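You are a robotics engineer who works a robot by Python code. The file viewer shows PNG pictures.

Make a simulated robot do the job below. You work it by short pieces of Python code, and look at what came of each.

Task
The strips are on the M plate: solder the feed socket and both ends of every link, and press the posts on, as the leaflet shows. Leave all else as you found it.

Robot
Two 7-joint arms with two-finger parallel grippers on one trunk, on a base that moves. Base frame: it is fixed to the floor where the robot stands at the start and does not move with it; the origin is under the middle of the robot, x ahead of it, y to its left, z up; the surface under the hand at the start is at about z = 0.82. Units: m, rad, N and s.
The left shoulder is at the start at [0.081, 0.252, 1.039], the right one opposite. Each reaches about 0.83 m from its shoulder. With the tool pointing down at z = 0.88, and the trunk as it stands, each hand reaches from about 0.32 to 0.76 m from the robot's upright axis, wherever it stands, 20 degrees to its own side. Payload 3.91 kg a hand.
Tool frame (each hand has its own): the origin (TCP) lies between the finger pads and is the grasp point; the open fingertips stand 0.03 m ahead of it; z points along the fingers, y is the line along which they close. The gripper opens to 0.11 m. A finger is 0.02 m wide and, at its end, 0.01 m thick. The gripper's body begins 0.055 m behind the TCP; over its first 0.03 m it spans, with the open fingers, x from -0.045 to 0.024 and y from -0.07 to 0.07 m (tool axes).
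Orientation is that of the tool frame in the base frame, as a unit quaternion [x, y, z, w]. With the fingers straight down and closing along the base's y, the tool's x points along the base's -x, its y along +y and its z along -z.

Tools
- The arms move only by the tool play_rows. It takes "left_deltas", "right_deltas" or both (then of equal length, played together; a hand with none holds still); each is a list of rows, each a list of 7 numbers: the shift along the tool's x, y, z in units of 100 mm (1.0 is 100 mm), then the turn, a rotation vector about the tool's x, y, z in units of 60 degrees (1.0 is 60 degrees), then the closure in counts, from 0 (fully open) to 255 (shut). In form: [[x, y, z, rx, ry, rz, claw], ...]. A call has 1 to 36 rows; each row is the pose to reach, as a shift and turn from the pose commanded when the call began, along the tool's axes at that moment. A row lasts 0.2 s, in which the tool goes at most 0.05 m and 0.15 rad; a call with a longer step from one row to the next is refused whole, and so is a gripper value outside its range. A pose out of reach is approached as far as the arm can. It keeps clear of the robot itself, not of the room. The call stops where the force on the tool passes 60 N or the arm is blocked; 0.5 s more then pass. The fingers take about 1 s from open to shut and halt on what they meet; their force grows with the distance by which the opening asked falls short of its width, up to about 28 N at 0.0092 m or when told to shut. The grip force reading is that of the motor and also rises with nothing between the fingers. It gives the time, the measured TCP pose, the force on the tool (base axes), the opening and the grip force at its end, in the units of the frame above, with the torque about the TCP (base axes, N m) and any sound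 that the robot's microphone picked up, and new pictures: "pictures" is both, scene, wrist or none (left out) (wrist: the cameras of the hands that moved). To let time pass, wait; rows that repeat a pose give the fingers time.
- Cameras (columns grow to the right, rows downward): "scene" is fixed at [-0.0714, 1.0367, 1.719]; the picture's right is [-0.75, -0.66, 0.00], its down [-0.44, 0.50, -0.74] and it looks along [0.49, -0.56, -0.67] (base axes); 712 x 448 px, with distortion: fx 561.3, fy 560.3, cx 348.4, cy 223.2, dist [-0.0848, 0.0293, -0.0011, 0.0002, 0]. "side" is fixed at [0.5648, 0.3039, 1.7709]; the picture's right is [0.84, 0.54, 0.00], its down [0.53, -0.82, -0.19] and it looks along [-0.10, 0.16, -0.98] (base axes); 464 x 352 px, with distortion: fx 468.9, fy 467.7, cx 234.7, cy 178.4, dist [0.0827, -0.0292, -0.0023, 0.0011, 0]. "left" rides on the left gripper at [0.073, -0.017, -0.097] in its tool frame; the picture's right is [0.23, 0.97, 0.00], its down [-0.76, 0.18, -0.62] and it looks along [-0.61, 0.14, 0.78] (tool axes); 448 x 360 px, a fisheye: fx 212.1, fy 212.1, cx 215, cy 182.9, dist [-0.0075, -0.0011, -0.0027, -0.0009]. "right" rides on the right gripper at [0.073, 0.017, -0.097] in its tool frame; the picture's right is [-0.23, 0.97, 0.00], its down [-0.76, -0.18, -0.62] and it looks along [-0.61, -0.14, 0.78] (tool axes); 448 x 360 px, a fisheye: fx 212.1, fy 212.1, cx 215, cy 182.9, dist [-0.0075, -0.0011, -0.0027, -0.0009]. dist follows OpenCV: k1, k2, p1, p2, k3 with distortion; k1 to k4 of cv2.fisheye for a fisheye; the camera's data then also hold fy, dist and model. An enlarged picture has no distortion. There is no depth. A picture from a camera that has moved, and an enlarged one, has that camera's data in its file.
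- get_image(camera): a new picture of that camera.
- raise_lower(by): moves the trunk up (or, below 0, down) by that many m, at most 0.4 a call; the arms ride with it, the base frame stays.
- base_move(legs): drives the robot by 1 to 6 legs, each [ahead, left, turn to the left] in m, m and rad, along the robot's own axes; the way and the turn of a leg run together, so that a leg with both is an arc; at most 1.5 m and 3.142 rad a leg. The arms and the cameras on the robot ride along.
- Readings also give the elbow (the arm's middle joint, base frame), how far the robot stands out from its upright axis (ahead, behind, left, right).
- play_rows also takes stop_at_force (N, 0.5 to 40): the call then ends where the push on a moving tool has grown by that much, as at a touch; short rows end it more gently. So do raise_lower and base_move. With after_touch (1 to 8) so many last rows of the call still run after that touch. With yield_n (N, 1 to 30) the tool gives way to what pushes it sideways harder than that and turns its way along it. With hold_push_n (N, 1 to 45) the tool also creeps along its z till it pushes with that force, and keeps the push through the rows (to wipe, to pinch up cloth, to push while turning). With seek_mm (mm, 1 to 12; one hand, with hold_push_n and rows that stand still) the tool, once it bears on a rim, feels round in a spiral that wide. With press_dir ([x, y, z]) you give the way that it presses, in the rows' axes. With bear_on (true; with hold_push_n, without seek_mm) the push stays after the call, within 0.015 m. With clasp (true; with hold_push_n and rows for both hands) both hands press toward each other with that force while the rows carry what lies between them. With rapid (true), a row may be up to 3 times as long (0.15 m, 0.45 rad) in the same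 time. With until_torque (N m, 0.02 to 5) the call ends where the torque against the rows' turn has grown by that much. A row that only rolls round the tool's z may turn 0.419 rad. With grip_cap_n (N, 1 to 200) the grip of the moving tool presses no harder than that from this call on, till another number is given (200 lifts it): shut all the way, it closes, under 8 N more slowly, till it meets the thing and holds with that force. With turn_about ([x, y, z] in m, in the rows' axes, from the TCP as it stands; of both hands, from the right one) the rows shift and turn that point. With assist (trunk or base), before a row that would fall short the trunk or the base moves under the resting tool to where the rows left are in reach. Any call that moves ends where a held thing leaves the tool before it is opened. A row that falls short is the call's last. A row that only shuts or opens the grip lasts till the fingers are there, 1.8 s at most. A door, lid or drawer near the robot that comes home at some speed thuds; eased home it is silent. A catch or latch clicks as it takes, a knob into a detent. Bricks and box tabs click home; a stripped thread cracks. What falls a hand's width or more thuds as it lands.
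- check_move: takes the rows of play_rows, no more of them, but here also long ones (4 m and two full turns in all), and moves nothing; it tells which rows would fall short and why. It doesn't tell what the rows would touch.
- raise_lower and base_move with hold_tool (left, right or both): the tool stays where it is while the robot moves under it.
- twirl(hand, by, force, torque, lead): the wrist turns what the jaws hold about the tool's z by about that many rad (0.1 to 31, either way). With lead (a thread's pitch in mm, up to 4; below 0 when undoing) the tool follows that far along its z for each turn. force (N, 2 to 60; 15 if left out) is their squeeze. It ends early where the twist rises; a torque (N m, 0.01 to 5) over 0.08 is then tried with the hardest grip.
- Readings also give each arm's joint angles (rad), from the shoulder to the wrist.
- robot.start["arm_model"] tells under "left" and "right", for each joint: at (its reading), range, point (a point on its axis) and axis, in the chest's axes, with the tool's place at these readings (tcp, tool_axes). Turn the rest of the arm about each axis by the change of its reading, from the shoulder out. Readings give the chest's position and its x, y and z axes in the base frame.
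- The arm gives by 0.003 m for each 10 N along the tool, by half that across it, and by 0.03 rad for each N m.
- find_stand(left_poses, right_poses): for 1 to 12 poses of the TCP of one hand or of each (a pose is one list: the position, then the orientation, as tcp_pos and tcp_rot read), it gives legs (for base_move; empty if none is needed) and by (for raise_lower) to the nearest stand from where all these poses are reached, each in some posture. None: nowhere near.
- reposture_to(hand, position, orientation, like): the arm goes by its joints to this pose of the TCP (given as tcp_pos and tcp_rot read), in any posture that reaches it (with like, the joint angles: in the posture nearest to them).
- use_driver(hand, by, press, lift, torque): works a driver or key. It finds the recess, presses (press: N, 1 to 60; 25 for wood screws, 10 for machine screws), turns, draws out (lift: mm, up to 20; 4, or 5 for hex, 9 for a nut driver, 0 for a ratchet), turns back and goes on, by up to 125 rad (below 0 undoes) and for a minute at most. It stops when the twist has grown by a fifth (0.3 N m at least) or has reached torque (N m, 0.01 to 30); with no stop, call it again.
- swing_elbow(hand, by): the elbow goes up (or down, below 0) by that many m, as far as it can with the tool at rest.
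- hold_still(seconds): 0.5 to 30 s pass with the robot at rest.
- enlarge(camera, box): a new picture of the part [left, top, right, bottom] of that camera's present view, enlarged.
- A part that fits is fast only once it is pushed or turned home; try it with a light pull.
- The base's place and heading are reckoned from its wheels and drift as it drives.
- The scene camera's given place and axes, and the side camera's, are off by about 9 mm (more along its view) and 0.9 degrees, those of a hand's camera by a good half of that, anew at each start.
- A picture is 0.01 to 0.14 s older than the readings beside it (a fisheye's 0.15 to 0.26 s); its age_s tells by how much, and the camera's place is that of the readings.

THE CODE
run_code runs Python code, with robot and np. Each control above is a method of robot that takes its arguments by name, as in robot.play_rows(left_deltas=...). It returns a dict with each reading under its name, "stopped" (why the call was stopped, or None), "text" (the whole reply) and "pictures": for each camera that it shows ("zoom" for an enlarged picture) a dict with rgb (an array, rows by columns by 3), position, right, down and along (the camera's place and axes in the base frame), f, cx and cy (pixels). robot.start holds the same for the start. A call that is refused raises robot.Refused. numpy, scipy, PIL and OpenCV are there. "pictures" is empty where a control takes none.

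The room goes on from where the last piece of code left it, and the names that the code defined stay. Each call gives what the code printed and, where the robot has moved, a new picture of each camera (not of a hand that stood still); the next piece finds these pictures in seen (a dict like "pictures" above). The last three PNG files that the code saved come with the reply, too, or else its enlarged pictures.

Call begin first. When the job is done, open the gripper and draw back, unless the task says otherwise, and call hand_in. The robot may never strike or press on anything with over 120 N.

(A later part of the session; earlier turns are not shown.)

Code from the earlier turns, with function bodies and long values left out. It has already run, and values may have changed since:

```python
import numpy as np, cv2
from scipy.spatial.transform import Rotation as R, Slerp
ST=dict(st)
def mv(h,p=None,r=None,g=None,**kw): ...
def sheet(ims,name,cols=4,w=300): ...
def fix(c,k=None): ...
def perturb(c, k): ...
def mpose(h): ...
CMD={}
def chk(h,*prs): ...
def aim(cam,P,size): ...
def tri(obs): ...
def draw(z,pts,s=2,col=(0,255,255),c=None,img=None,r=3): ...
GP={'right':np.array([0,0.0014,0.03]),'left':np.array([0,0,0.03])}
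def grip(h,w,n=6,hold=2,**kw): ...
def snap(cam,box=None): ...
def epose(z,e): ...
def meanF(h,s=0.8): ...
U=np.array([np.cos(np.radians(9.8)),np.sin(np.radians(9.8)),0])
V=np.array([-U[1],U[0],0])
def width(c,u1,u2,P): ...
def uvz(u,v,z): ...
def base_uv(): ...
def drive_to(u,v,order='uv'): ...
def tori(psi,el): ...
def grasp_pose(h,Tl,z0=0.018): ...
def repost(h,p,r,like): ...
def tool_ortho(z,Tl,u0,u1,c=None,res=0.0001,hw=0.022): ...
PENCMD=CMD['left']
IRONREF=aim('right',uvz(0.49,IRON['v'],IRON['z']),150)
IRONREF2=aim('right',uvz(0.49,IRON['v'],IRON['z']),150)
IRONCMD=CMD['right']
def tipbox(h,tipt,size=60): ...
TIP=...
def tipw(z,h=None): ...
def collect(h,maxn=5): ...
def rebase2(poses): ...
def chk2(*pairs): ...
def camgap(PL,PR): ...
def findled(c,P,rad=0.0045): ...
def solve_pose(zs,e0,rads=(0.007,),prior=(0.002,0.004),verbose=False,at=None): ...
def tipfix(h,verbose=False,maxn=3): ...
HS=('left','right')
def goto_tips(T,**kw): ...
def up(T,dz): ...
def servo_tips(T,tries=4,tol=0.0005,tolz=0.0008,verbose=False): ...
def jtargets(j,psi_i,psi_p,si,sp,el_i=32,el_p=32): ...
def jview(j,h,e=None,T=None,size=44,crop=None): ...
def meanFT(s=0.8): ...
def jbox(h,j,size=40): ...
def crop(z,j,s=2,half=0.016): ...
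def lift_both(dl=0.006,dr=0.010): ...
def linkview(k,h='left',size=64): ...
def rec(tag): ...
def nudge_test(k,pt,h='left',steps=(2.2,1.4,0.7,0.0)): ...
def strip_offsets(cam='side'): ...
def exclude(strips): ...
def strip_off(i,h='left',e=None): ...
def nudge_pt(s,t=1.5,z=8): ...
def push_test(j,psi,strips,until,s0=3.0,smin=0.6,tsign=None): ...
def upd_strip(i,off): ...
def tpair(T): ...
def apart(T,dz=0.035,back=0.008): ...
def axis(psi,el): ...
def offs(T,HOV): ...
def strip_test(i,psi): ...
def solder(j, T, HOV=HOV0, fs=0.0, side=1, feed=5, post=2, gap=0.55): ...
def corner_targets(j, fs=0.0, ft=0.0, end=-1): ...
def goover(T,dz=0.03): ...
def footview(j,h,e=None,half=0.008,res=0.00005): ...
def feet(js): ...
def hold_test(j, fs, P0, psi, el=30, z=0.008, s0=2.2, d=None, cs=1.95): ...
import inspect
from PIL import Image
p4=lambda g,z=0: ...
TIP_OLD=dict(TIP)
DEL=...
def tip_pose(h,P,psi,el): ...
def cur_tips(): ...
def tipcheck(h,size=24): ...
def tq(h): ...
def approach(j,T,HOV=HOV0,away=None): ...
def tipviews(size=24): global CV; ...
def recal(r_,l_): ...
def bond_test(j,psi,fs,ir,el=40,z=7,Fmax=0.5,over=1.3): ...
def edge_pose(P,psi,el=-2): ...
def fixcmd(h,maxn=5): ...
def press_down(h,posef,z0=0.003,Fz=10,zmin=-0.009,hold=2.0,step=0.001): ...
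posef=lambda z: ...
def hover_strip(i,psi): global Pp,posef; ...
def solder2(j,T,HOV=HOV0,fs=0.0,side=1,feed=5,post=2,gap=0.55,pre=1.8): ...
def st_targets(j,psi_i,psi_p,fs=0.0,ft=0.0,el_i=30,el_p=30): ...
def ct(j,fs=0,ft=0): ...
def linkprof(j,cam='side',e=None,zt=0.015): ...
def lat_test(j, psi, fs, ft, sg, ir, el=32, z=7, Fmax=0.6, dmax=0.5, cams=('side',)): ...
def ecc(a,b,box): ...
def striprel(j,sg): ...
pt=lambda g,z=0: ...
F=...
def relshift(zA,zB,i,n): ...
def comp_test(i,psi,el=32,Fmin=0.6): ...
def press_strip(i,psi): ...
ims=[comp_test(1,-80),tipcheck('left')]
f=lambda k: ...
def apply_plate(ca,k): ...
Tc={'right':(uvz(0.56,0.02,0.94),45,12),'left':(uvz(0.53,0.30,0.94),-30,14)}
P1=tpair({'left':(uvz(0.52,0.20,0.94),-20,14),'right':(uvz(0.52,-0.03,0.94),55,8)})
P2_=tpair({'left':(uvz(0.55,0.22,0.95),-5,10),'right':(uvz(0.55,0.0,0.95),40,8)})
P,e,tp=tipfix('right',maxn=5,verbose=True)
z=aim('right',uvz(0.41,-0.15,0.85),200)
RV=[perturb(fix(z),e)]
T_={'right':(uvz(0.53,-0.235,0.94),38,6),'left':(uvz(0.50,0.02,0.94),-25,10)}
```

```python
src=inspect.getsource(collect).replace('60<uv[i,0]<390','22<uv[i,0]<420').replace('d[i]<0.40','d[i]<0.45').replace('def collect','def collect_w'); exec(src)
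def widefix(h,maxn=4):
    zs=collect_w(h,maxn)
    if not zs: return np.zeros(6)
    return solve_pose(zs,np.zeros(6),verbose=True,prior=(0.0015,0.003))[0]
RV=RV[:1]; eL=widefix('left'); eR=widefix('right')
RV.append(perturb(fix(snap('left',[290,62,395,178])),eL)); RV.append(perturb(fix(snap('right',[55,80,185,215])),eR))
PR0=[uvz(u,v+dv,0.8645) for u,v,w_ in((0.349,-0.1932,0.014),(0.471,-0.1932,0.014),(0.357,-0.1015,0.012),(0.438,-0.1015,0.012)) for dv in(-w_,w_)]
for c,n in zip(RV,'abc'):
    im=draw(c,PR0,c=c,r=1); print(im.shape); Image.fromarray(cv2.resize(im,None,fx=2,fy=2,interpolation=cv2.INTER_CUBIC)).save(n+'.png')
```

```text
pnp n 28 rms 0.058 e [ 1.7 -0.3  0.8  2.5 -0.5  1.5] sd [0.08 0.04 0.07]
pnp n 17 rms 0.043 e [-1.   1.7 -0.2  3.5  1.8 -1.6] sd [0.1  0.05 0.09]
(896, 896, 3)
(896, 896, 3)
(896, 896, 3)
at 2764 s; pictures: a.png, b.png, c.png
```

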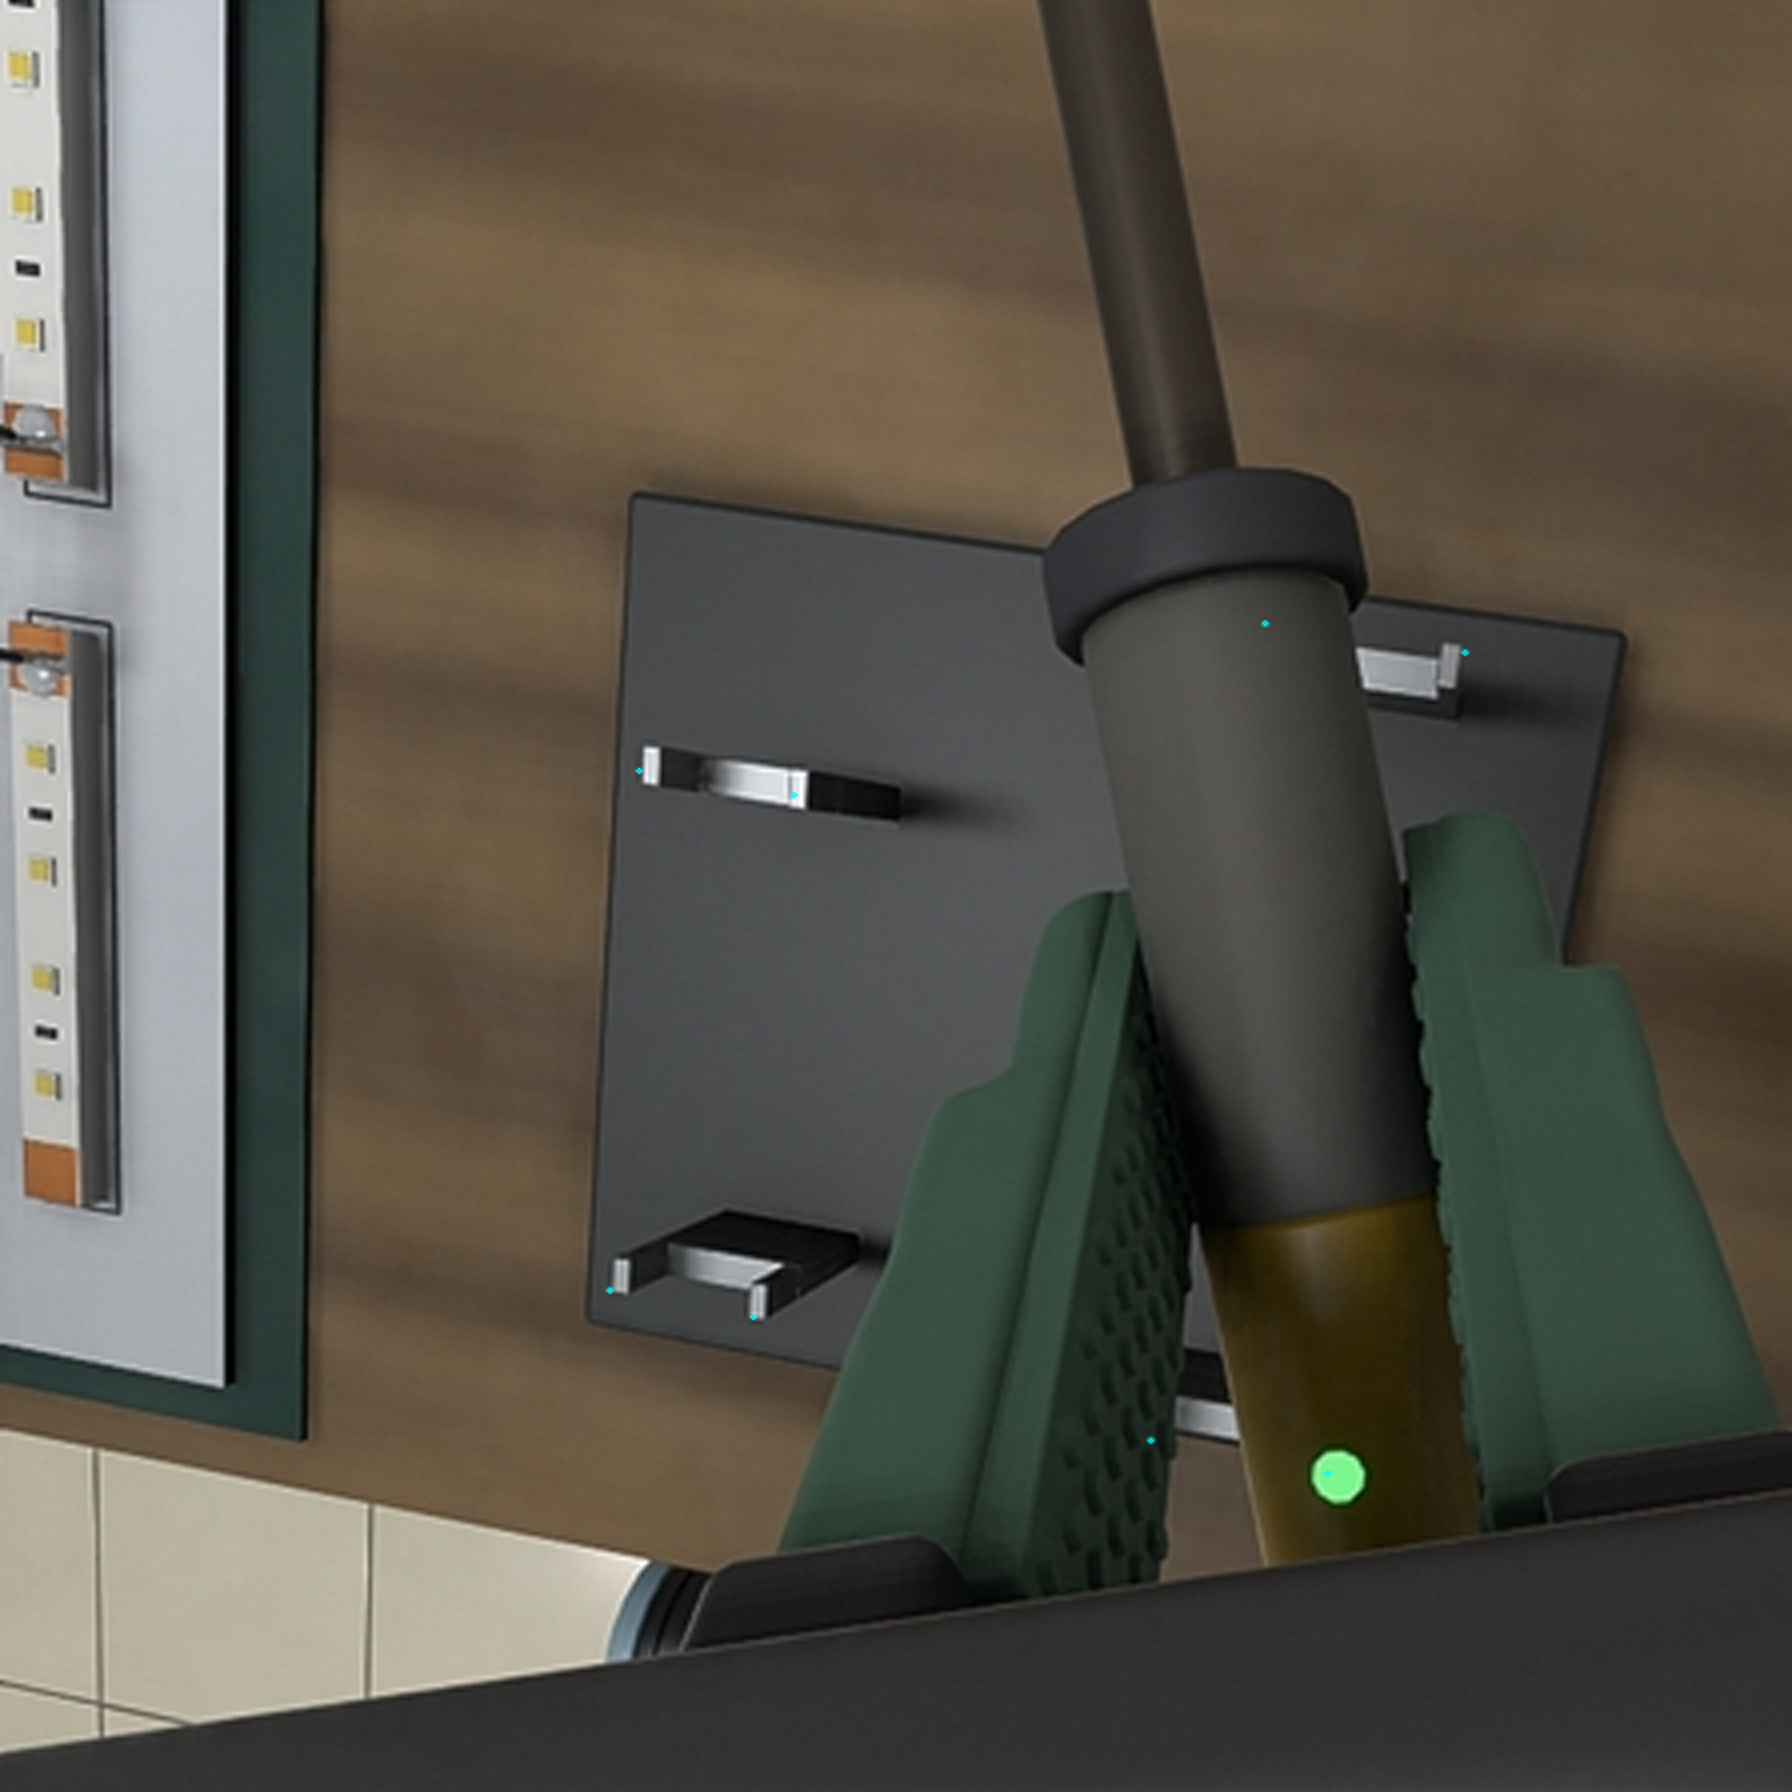

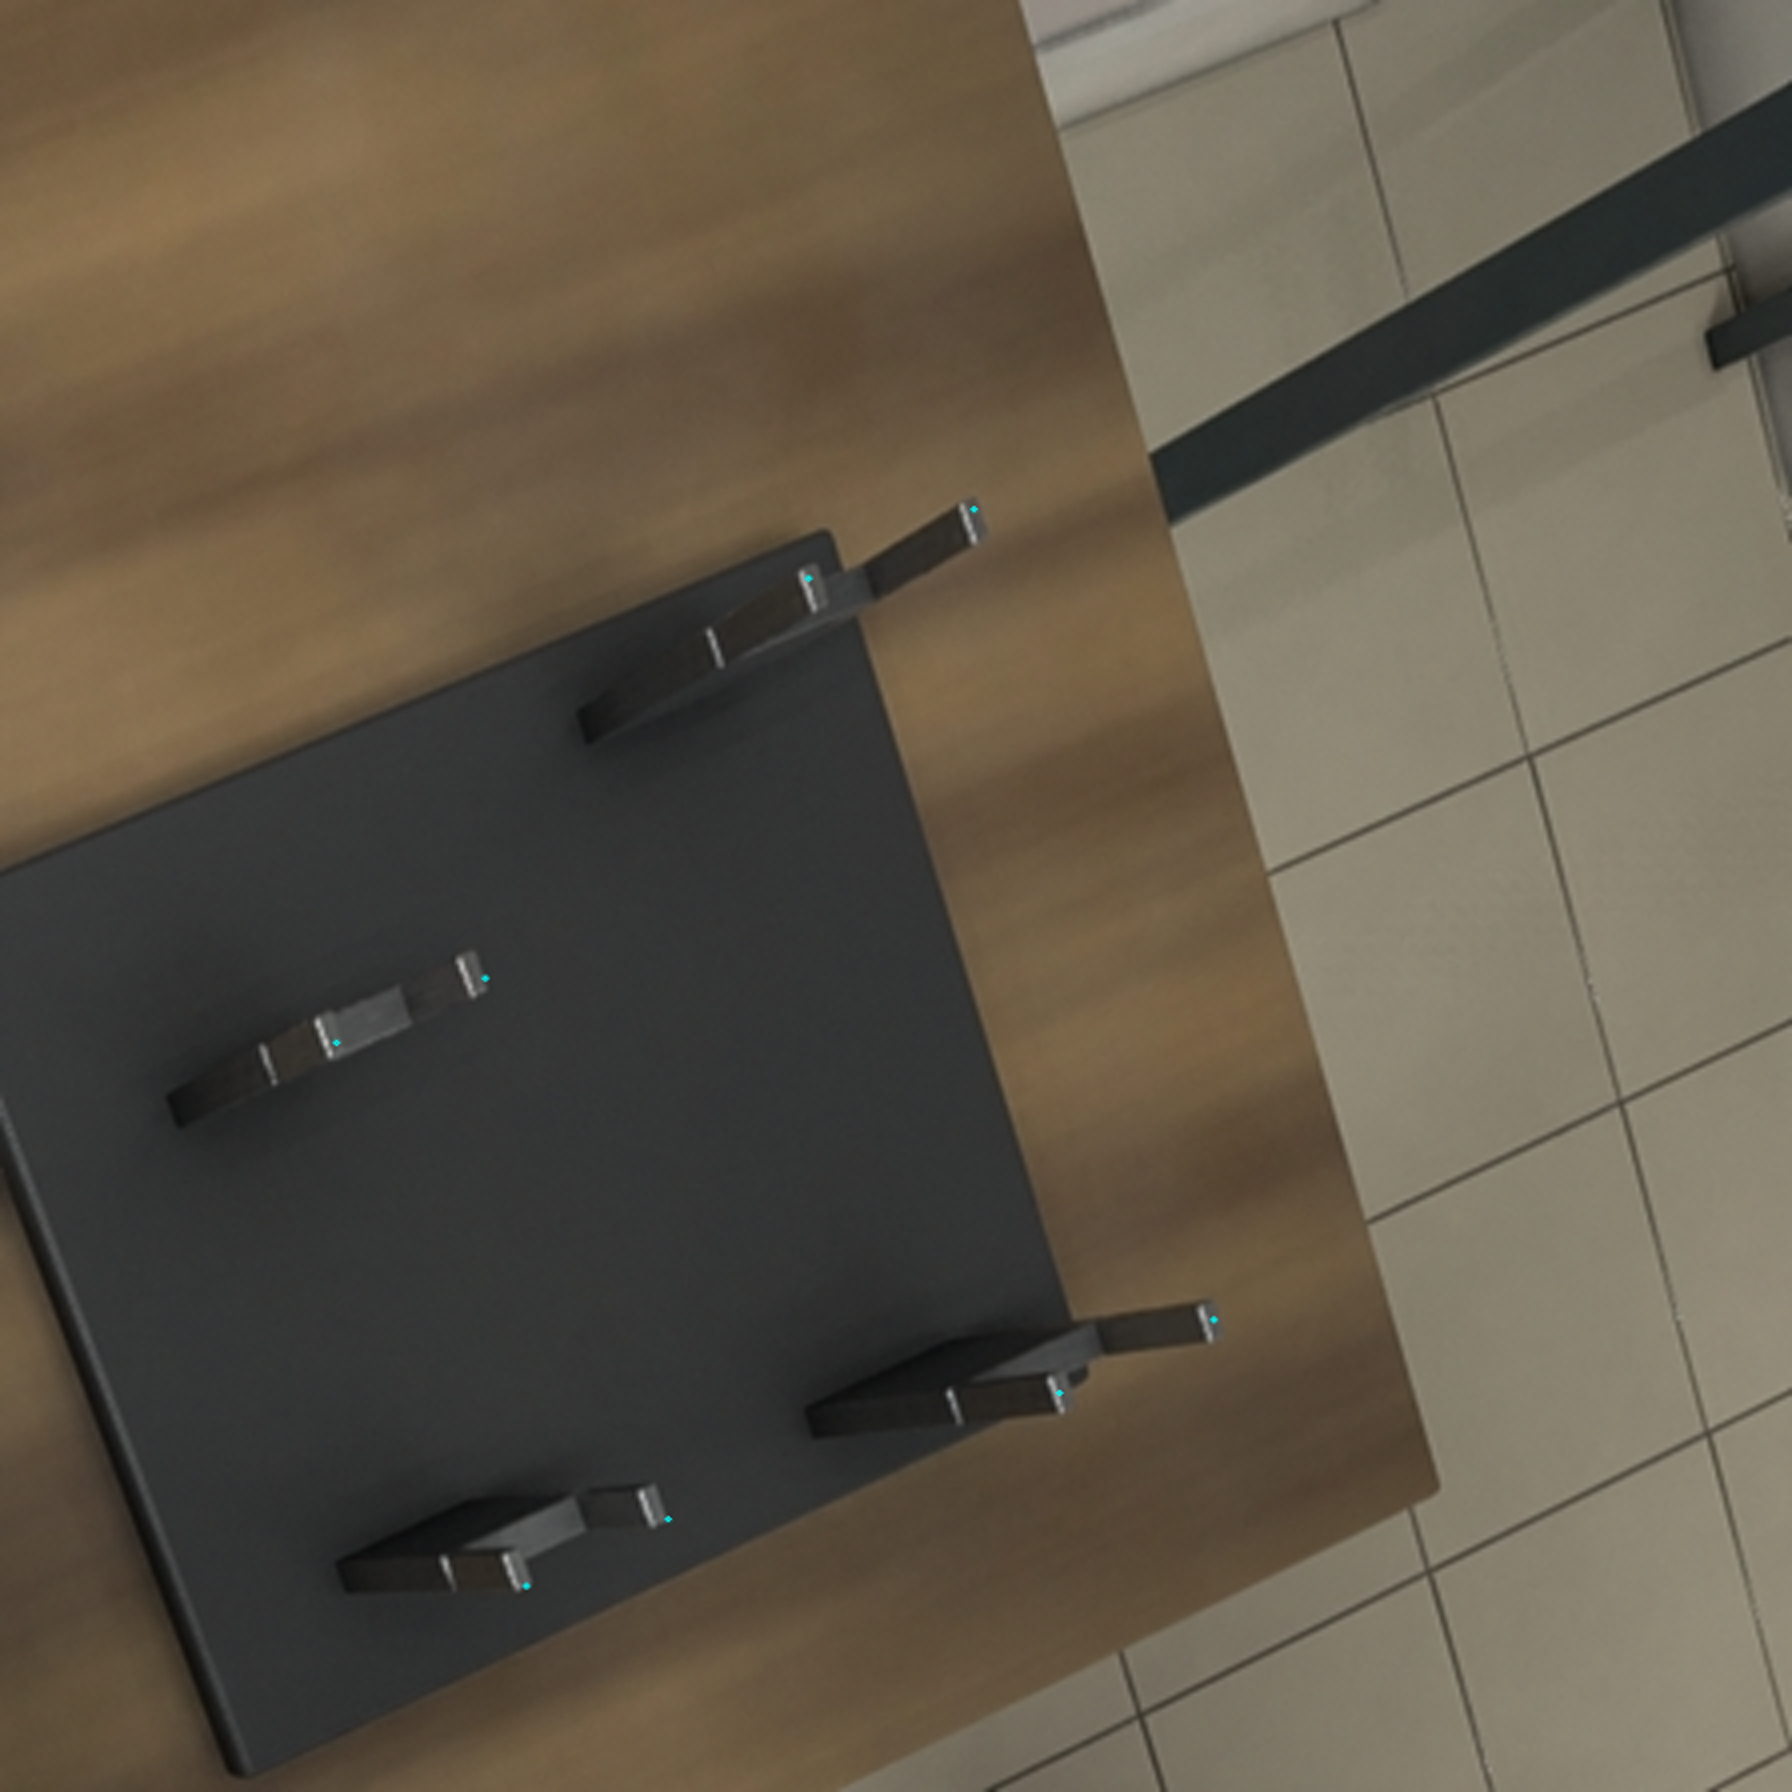

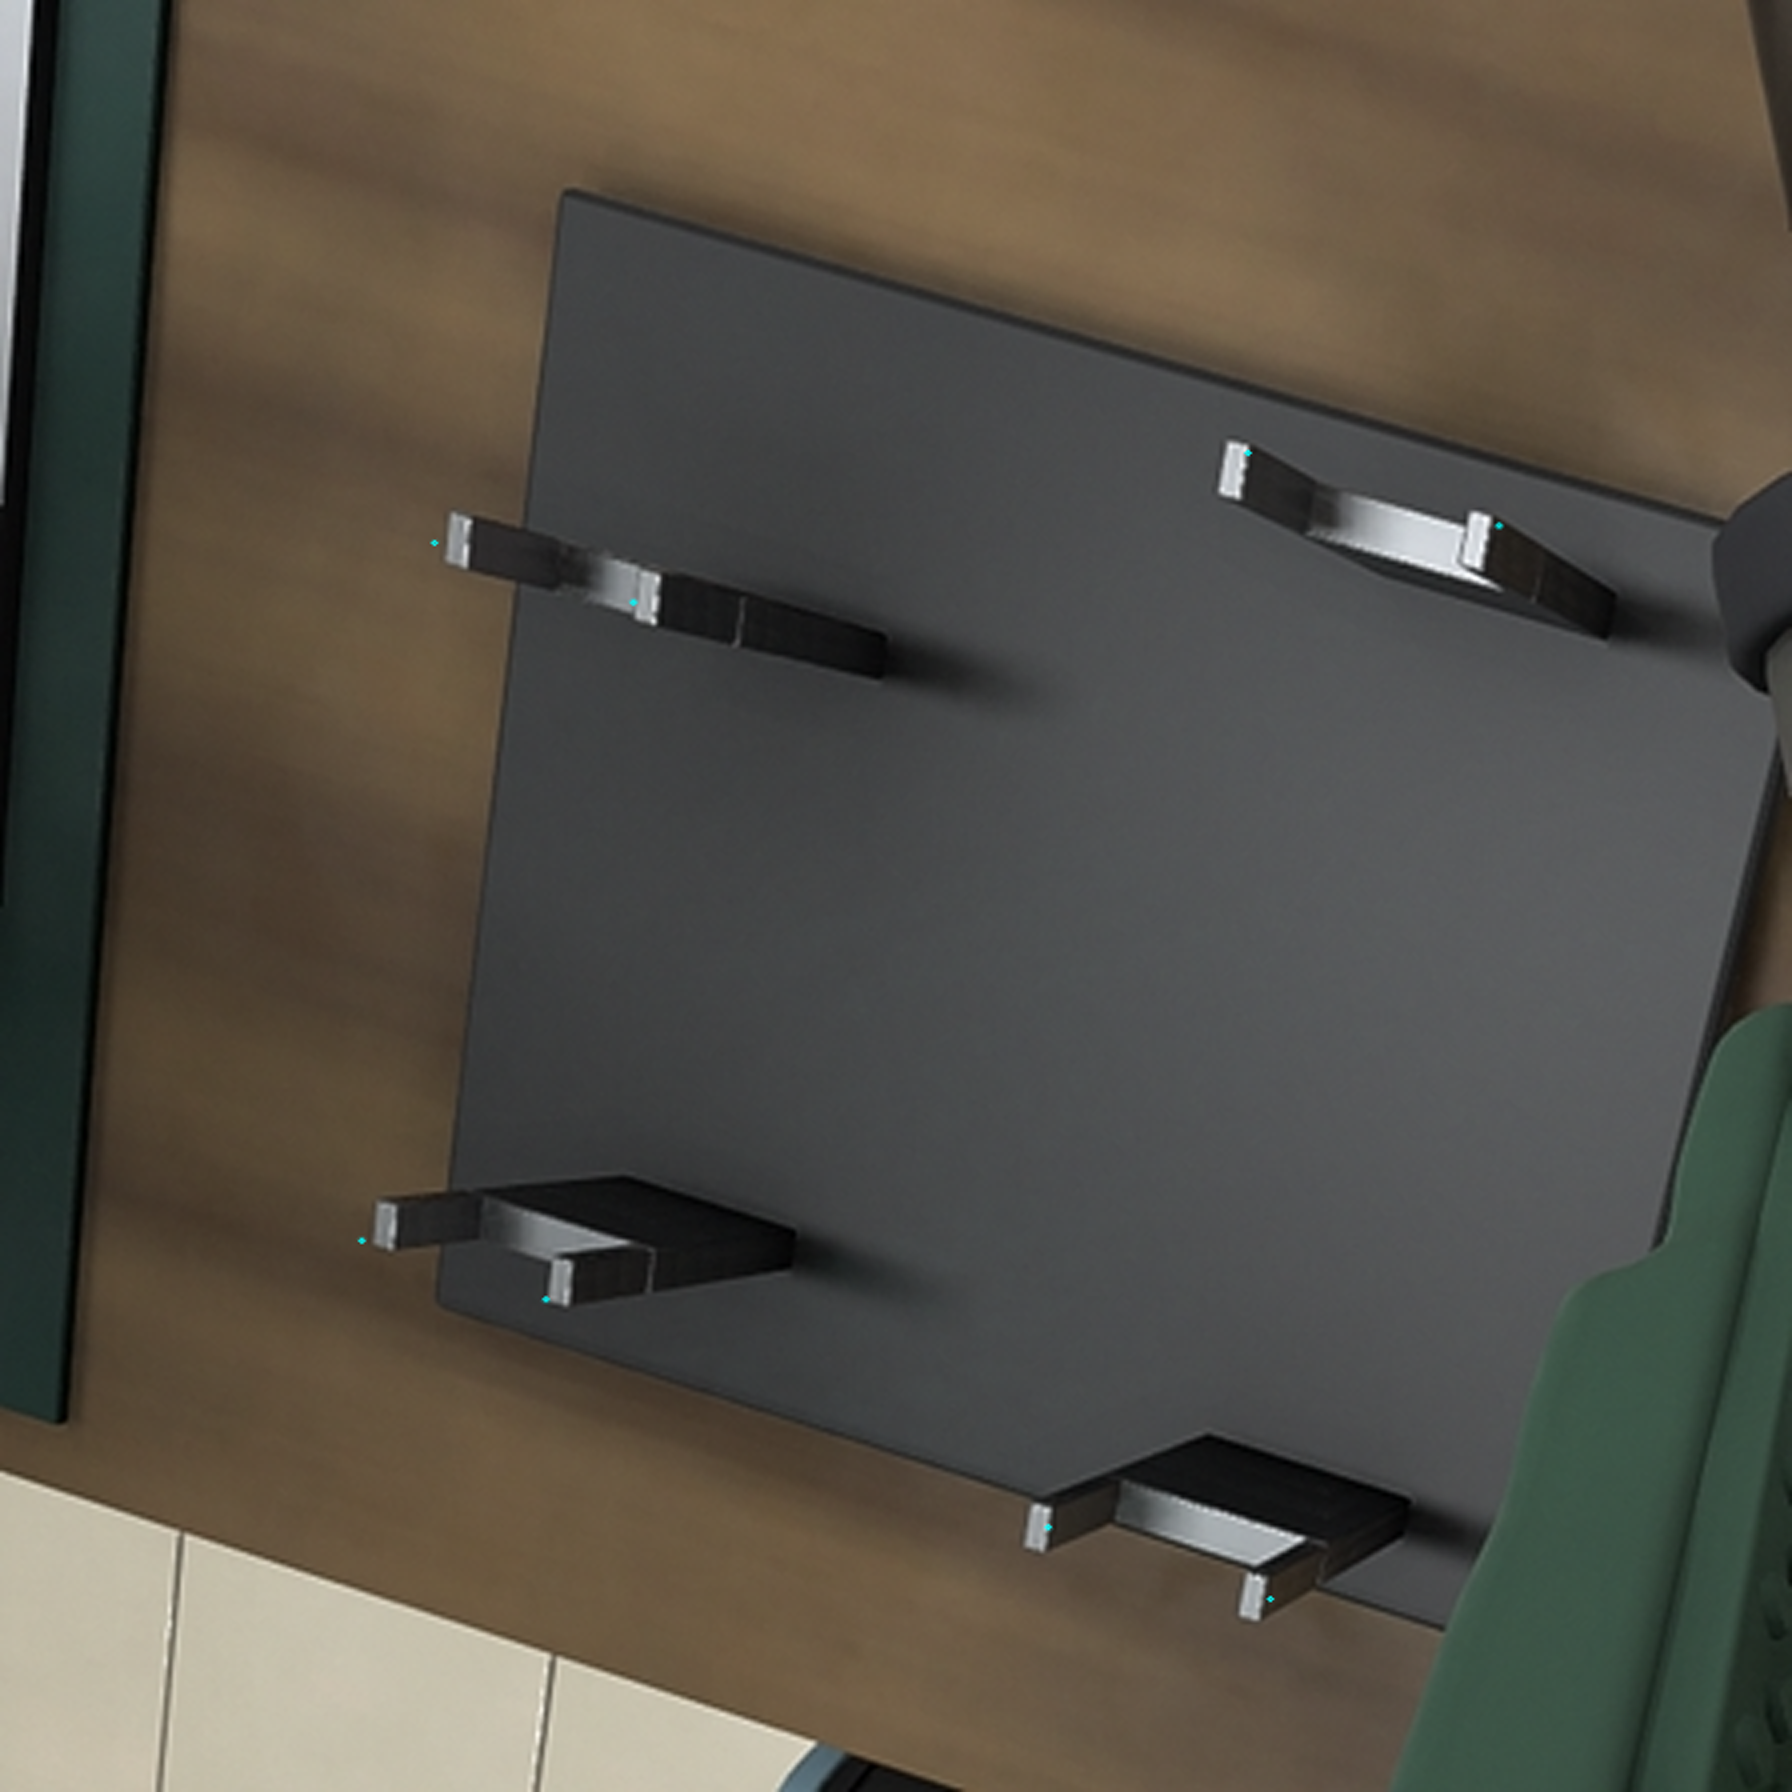

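```python
ob={'IrR':{1:(1210,1321),2:(1253,1596)},'IrL':{1:(1059,1393),2:(1038,1527)},'IfR':{0:(1450,666),1:(974,521),2:(1478,540)},'IfL':{1:(814,588),2:(1234,470)},
'PrR':{0:(759,1302),1:(653,1505),2:(561,1281)},'PrL':{0:(622,1277),1:(517,1569),2:(386,1224)},'PfR':{0:(798,790),1:(473,973),2:(648,598)},'PfL':{0:(652,766),1:(328,1035),2:(459,539)}}
PRG={}
for k,o_ in ob.items():
    P,res=tri([(RV[i],(np.array(uv)+0.5)/4-0.5) for i,uv in o_.items()]); PRG[k]=P; print(k,np.round([P@U,P@V,P[2]],4),res)
for t in 'IP':
    r_=(PRG[t+'rR']+PRG[t+'rL'])/2; f_=(PRG[t+'fR']+PRG[t+'fL'])/2; print(t,round(r_@V,4),round(f_@V,4),'yaw',np.degrees(np.arctan2(*(f_-r_)[1::-1])))
print(GP,TIP,DEL); 
for nm,C_,t in(('iron',IRONCMD,TIP_OLD['right']),('pen',PENCMD,TIP['left'])):
    P=C_[0]+C_[1].apply(t); print(nm,'tip at pick',np.round([P@U,P@V,P[2]],4))
```

```text
IrR [ 0.3492 -0.2055  0.8653] [0.11, 0.11]
IrL [ 0.3491 -0.1784  0.8652] [0.12, 0.12]
IfR [ 0.469  -0.2056  0.8652] [0.23, 0.29, 0.1]
IfL [ 0.4691 -0.1786  0.8653] [0.21, 0.21]
PrR [ 0.3591 -0.1136  0.8628] [0.15, 0.16, 0.05]
PrL [ 0.359  -0.0905  0.8627] [0.22, 0.14, 0.09]
PfR [ 0.439  -0.1135  0.8628] [0.24, 0.34, 0.21]
PfL [ 0.4391 -0.0903  0.8625] [0.2, 0.27, 0.07]
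I -0.192 -0.1921 yaw 9.747212861838303
P -0.102 -0.1019 yaw 9.886602716816322
{'right': array([0.0011, 0.0003, 0.0307]), 'left': array([ 0.    , -0.0001,  0.03  ])} {'right': array([ 0.0971, -0.0005,  0.0771]), 'left': array([ 0.0666, -0.0006,  0.0821])} {'left': 0.0, 'right': np.float64(10.811678621702104)}
iron tip at pick [ 0.5579 -0.1929  0.8624]
pen tip at pick [ 0.5024 -0.1017  0.8603]
at 2764 s; pictures: none, as the robot has not moved
```

```python
ZI=0.8622
ti=lambda dz,du=0,dv=0:{'right':(uvz(0.560+du,-0.192+dv,ZI+dz),10.0,0)}
goto_tips({'left':(uvz(0.50,0.08,0.94),-25,10)},v=0.015,quiet=True)
print(chk('right',tip_pose('right',*ti(0.06)['right']),tip_pose('right',*ti(0)['right'])))
goto_tips(ti(0.06),v=0.012,w=0.06,quiet=True); goto_tips(ti(0.025),v=0.004,hold=2,quiet=True)
def restview(h,e=None,name='a.png'):
    e=widefix(h) if e is None else e; ims=[]
    for k in (('If','Pf','Pr') if h=='right' else ('Pf','If','Ir')):
        Pc=(PRG[k+'R']+PRG[k+'L'])/2; z=aim(h,Pc,70); c=perturb(fix(z),e); im=draw(z,[PRG[k+'R'],PRG[k+'L']],c=c,r=2); ims.append(im); RVZ[k]=z
    tp=epose(z,e); P=tp[0]+tp[1].apply(TIP[h]); print('tcp',np.round([tp[0]@U,tp[0]@V,tp[0][2]],4),'tip',np.round([P@U,P@V,P[2]],4),'cmd tcp',np.round([CMD[h][0]@U,CMD[h][0]@V,CMD[h][0][2]],4))
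    sheet(ims,name,3,448); return e,tp
RVZ={}; e,tp=restview('right')
```

```text
every row is in reach
pnp n 12 rms 0.034 e [ 0.4  1.8 -0.5  2.5  0.3 -2.6] sd [0.14 0.15 0.23]
tcp [ 0.4385 -0.1935  0.896 ] tip [ 0.5621 -0.1926  0.8863] cmd tcp [ 0.4365 -0.1933  0.8964]
at 2771 s; pictures: scene, right, left, side, a.png
```

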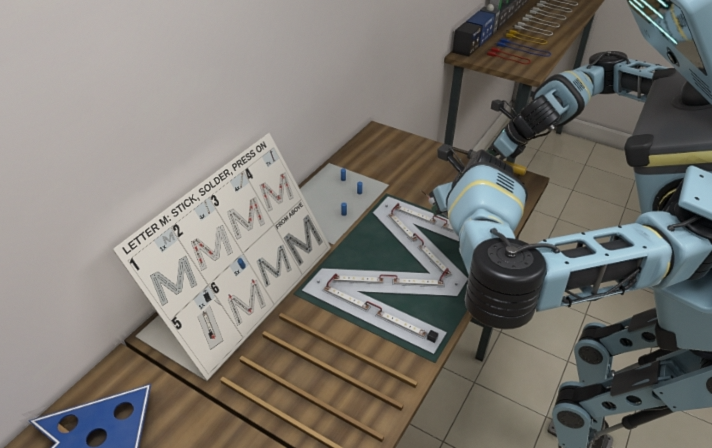

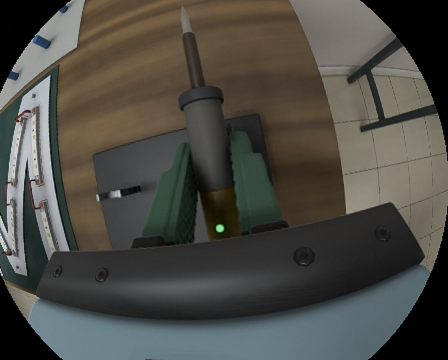

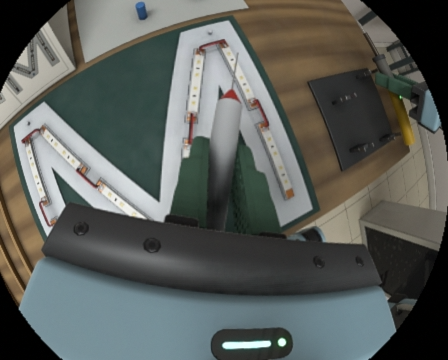

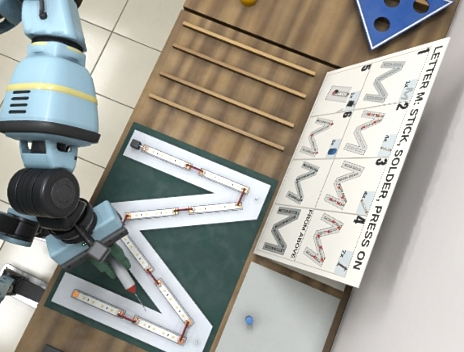

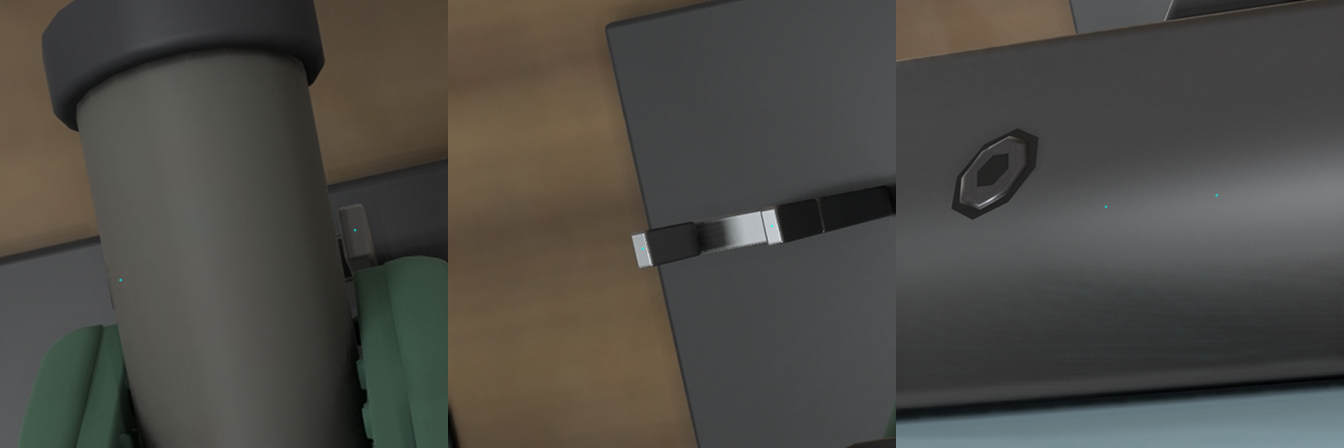

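```python
def tool_line(h,tp):
    a=np.radians(45-DEL[h]); ax=np.array([np.cos(a),0,np.sin(a)]); L_=TIP[h]@ax; G=TIP[h]-L_*ax; G[1]=0
    P=tp[0]+tp[1].apply(TIP[h]); Gw=tp[0]+tp[1].apply(G); d=(P-Gw)/((P-Gw)@U); k='I' if h=='right' else 'P'
    out=[]
    for f in 'rf':
        C_=(PRG[k+f+'R']+PRG[k+f+'L'])/2; Q=Gw+d*((C_-Gw)@U); out.append([(Q-C_)@V*1e3,Q[2]])
    return np.array(out),P
def align(h,target,tries=3):
    for it in range(tries):
        mv(h,*tip_pose(h,*target),v=0.002,hold=2,quiet=True); e=widefix(h); tp=epose(dict(tcp=mpose(h)),e); o_,P=tool_line(h,tp)
        print('  lateral at rear/front fork',o_[:,0].round(2),'axis z',o_[:,1].round(4),'tip u',round(P@U,4))
        p,r=CMD[h]; CMD[h]=(p+0.8*(tp[0]-p),R.from_rotvec(0.7*(tp[1]*r.inv()).as_rotvec())*r)
        if np.abs(o_[:,0]).max()<0.6: break
    return e
ti=lambda dz:(uvz(0.560,-0.192,ZI+dz),9.55,0)
e=align('right',ti(0.017)); e,tp=restview('right',e)
```

```text
pnp n 12 rms 0.037 e [ 0.4  0.6  0.   1.   0.3 -1.9] sd [0.14 0.15 0.22]
  lateral at rear/front fork [0.2  0.09] axis z [0.8792 0.8786] tip u 0.5602
tcp [ 0.439  -0.1922  0.8883] tip [ 0.5626 -0.1924  0.8787] cmd tcp [ 0.4365 -0.1919  0.8881]
at 2772 s; pictures: scene, right, side, a.png
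```

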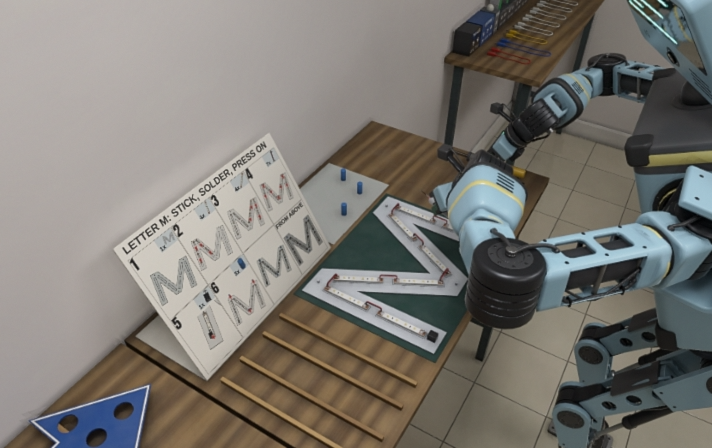

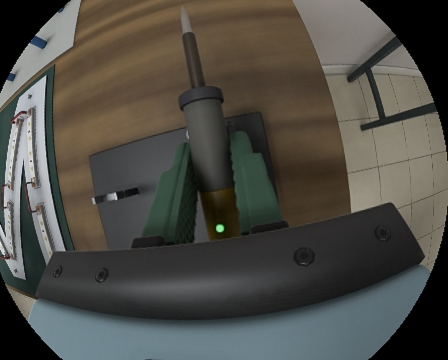

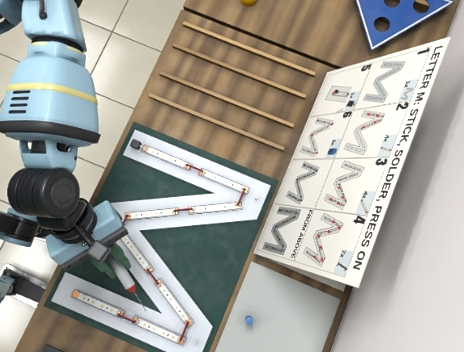

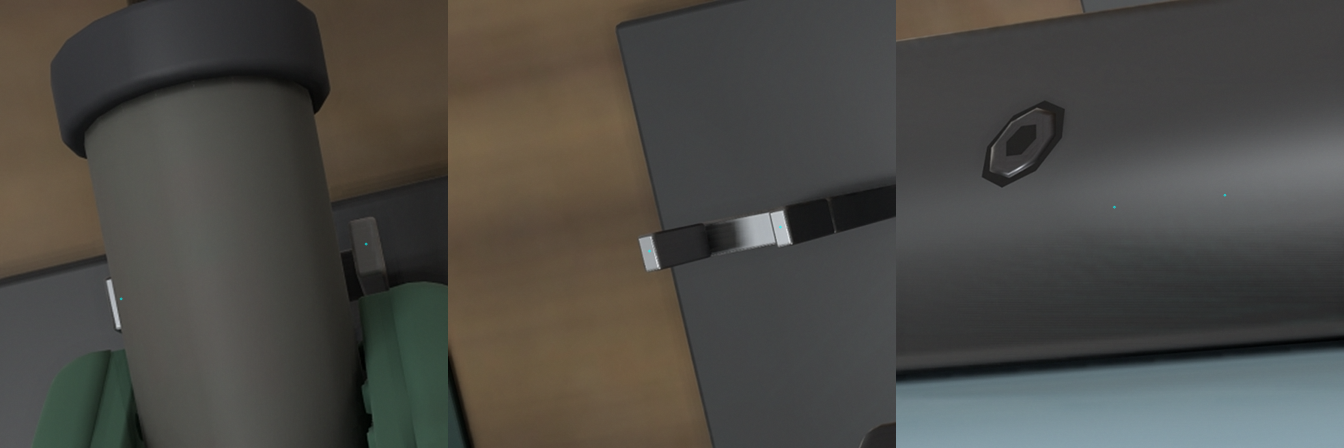

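```python
print(mpose('right')[0],RVZ['If']['tcp'][0],e*1e3)
tp=epose(RVZ['If'],e); print(tool_line('right',tp),tp[0]@U)
```

```text
[ 0.4624 -0.1155  0.888 ] [ 0.4649 -0.1153  0.8883] [ 0.4341  0.6394  0.0031  0.9812  0.3425 -1.929 ]
(array([[-0.0396,  0.8795],
       [-0.1342,  0.879 ]]), array([ 0.5872, -0.0938,  0.8787])) 0.43897886190617674
at 2772 s; pictures: none, as the robot has not moved
```

```python
def truepose(h):
    zs=collect_w(h,4); e=solve_pose(zs,np.zeros(6),prior=(0.0015,0.003))[0]; return e,epose(zs[0],e)
def align(h,target,tries=4):
    for it in range(tries):
        mv(h,*tip_pose(h,*target),v=0.001,hold=4,quiet=True); e,tp=truepose(h); o_,P=tool_line(h,tp)
        print('  lateral at rear/front fork',o_[:,0].round(2),'axis z',o_[:,1].round(4),'tip u',round(P@U,4))
        p,r=CMD[h]; CMD[h]=(p+0.7*(tp[0]-p),R.from_rotvec(0.6*(tp[1]*r.inv()).as_rotvec())*r)
        if np.abs(o_[:,0]).max()<0.6 and abs((P-target[0])@U)<0.001: break
    return e
ti=lambda dz:(uvz(0.559,-0.192,ZI+dz),9.55,0)
e=align('right',ti(0.015)); F0=meanF('right',2.0)
for dz in (0.011,0.007,0.004,0.002,0.001,0.0,-0.001,-0.002,-0.003,-0.004):
    mv('right',*tip_pose('right',*ti(dz)),v=0.001,hold=3,quiet=True); F=meanF('right',1.5)-F0; e,tp=truepose('right'); o_,P=tool_line('right',tp)
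    print(dz,'F',np.round([F@U,F@V,F[2]],1),'T',np.round(ST['right_ft_torque'],2),o_[:,0].round(2),o_[:,1].round(4),round(P@U,4))
    if F[2]>1.0 or abs(F@V)>2: break
e,tp=restview('right',e); z=aim('left',uvz(0.42,-0.192,0.86),70); Image.fromarray(z['rgb']).resize((896,896),Image.LANCZOS).save('b.png')
```

```text
lateral at rear/front fork [0.49 0.38] axis z [0.8775 0.8781] tip u 0.5613
  lateral at rear/front fork [0.27 0.18] axis z [0.8771 0.8775] tip u 0.559
0.011 F [ 0.2 -0.1  0.1] T [-0.03  0.02  0.01] [-1.58 -1.46] [0.8714 0.8713] 0.5593
0.007 F [ 0.1  0.  -0.1] T [-0.03 -0.02 -0.01] [0.35 0.24] [0.8698 0.8696] 0.5602
Traceback (most recent call last):
  File "code192", line 13, in <module>
    mv('right',*tip_pose('right',*ti(dz)),v=0.001,hold=3,quiet=True); F=meanF('right',1.5)-F0; e,tp=truepose('right'); o_,P=tool_line('right',tp)
                                                                                                    ~~~~~~~~^^^^^^^^^
  File "code192", line 2, in truepose
    zs=collect_w(h,4); e=solve_pose(zs,np.zeros(6),prior=(0.0015,0.003))[0]; return e,epose(zs[0],e)
                                                                                            ~~^^^
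IndexError: list index out of range
at 2787 s; pictures: scene, right, side, 5082_zoom.png, 5086_zoom.png, 5089_zoom.png
```

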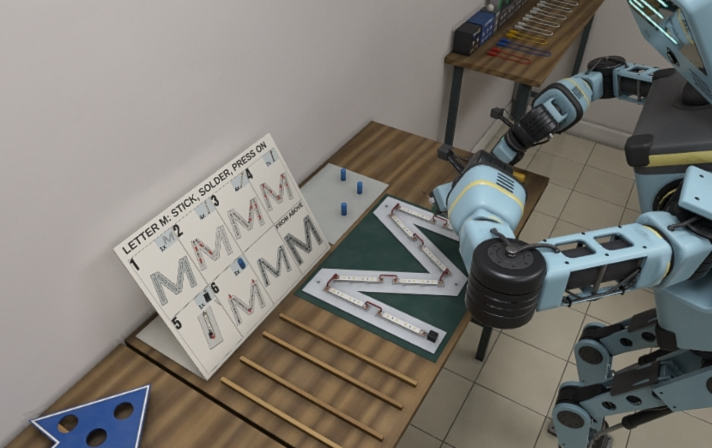

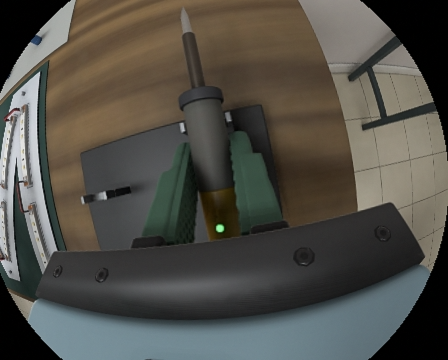

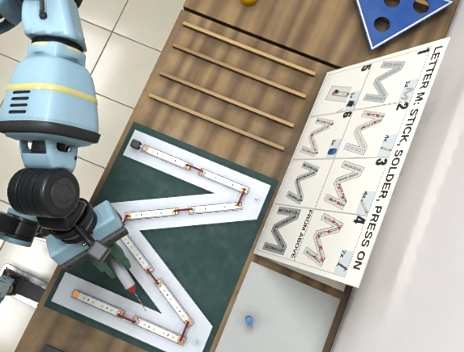

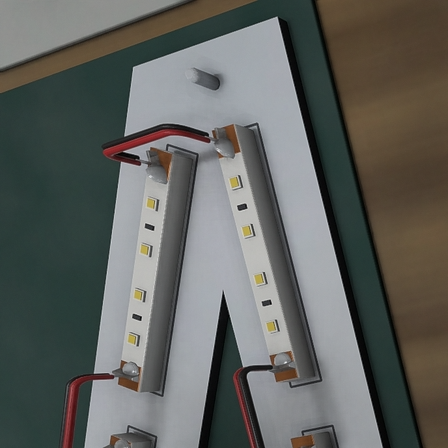

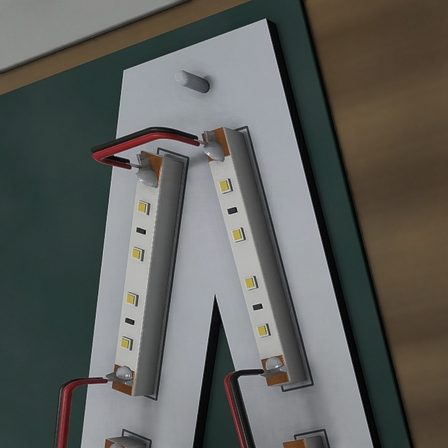

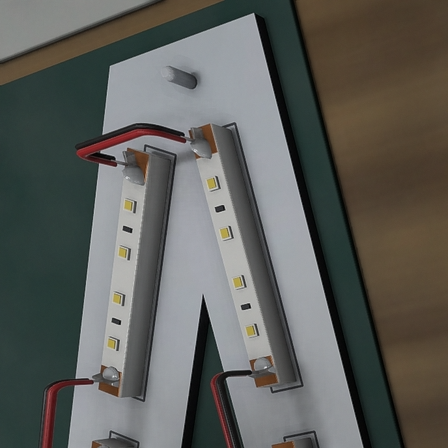

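```python
print(F)
for dz in (0.002,0.001,0.0,-0.001,-0.002,-0.003,-0.004):
    mv('right',*tip_pose('right',*ti(dz)),v=0.001,hold=3,quiet=True); F=meanF('right',1.5)-F0
    print(dz,'F',np.round([F@U,F@V,F[2]],1),'T',np.round(ST['right_ft_torque'],2))
    if F[2]>1.0 or abs(F@V)>2: break
z=aim('left',uvz(0.42,-0.192,0.86),80); z2=aim('right',(PRG['IfR']+PRG['IfL'])/2,80); sheet([z['rgb'],z2['rgb']],'b.png',2,640)
```

```text
[ 0.07 -0.07  0.  ]
0.002 F [ 0.1 -0.3 -0. ] T [ 0.03 -0.02  0.  ]
0.001 F [ 0.1 -0.1 -0.1] T [-0.04 -0.01 -0.01]
0.0 F [-0.2 -0.1  0.7] T [ 0.04 -0.04 -0.02]
-0.001 F [ 0.3 -0.3  3.8] T [-0.01  0.12  0.09]
at 2798 s; pictures: scene, right, side, b.png
```

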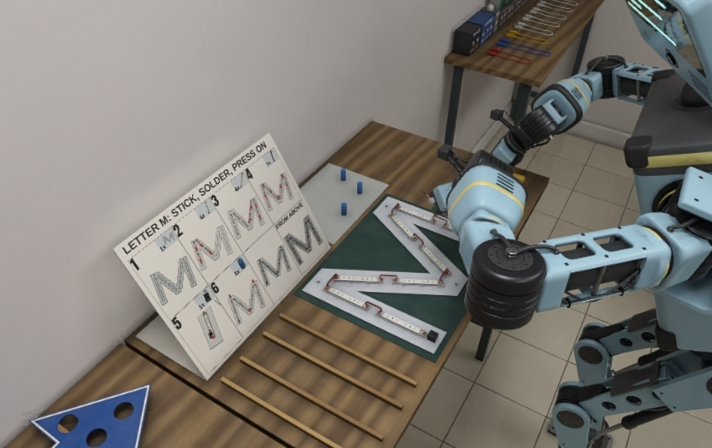

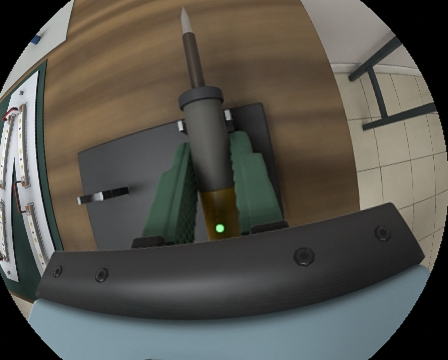

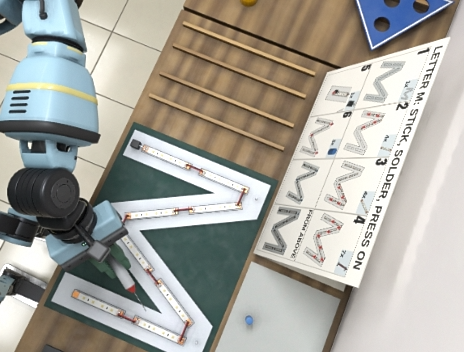

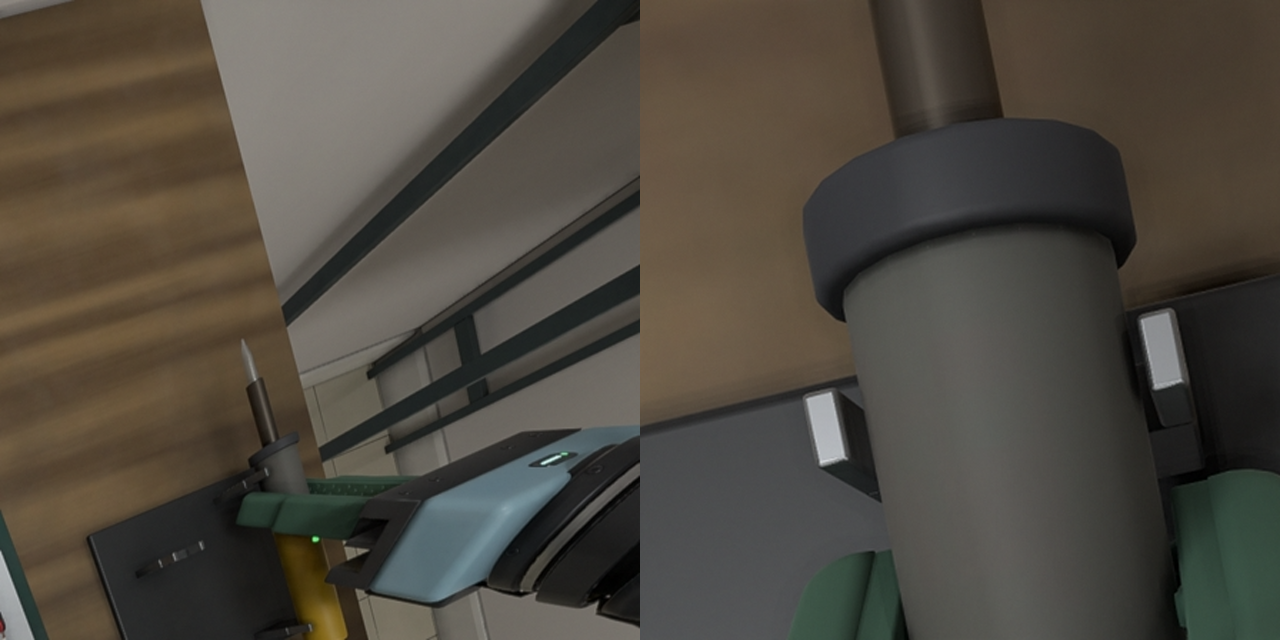

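```python
grip('right',0.040,6,3); print(ST['right_opening'],np.round(ST['right_ft_force'],1))
mv('right',CMD['right'][0]+[0,0,0.02],v=0.003,quiet=True); mv('right',CMD['right'][0]+[0,0,0.06],v=0.012,hold=2,quiet=True)
z=aim('left',uvz(0.42,-0.17,0.86),90); z2=aim('right',uvz(0.46,-0.19,0.86),150); sheet([z['rgb'],z2['rgb']],'b.png',2,640)
```

```text
right t 2800.4 p [ 0.4605 -0.1159  0.8705] err [-1.1 -0.8  0.1] 0.1 F [0.3, 0.0, 0.2] T [-0.01, -0.03, 0.02] open 0.0403 gf 0.0
0.0403 [0.3 0.  0.2]
at 2804 s; pictures: scene, right, side, b.png
```

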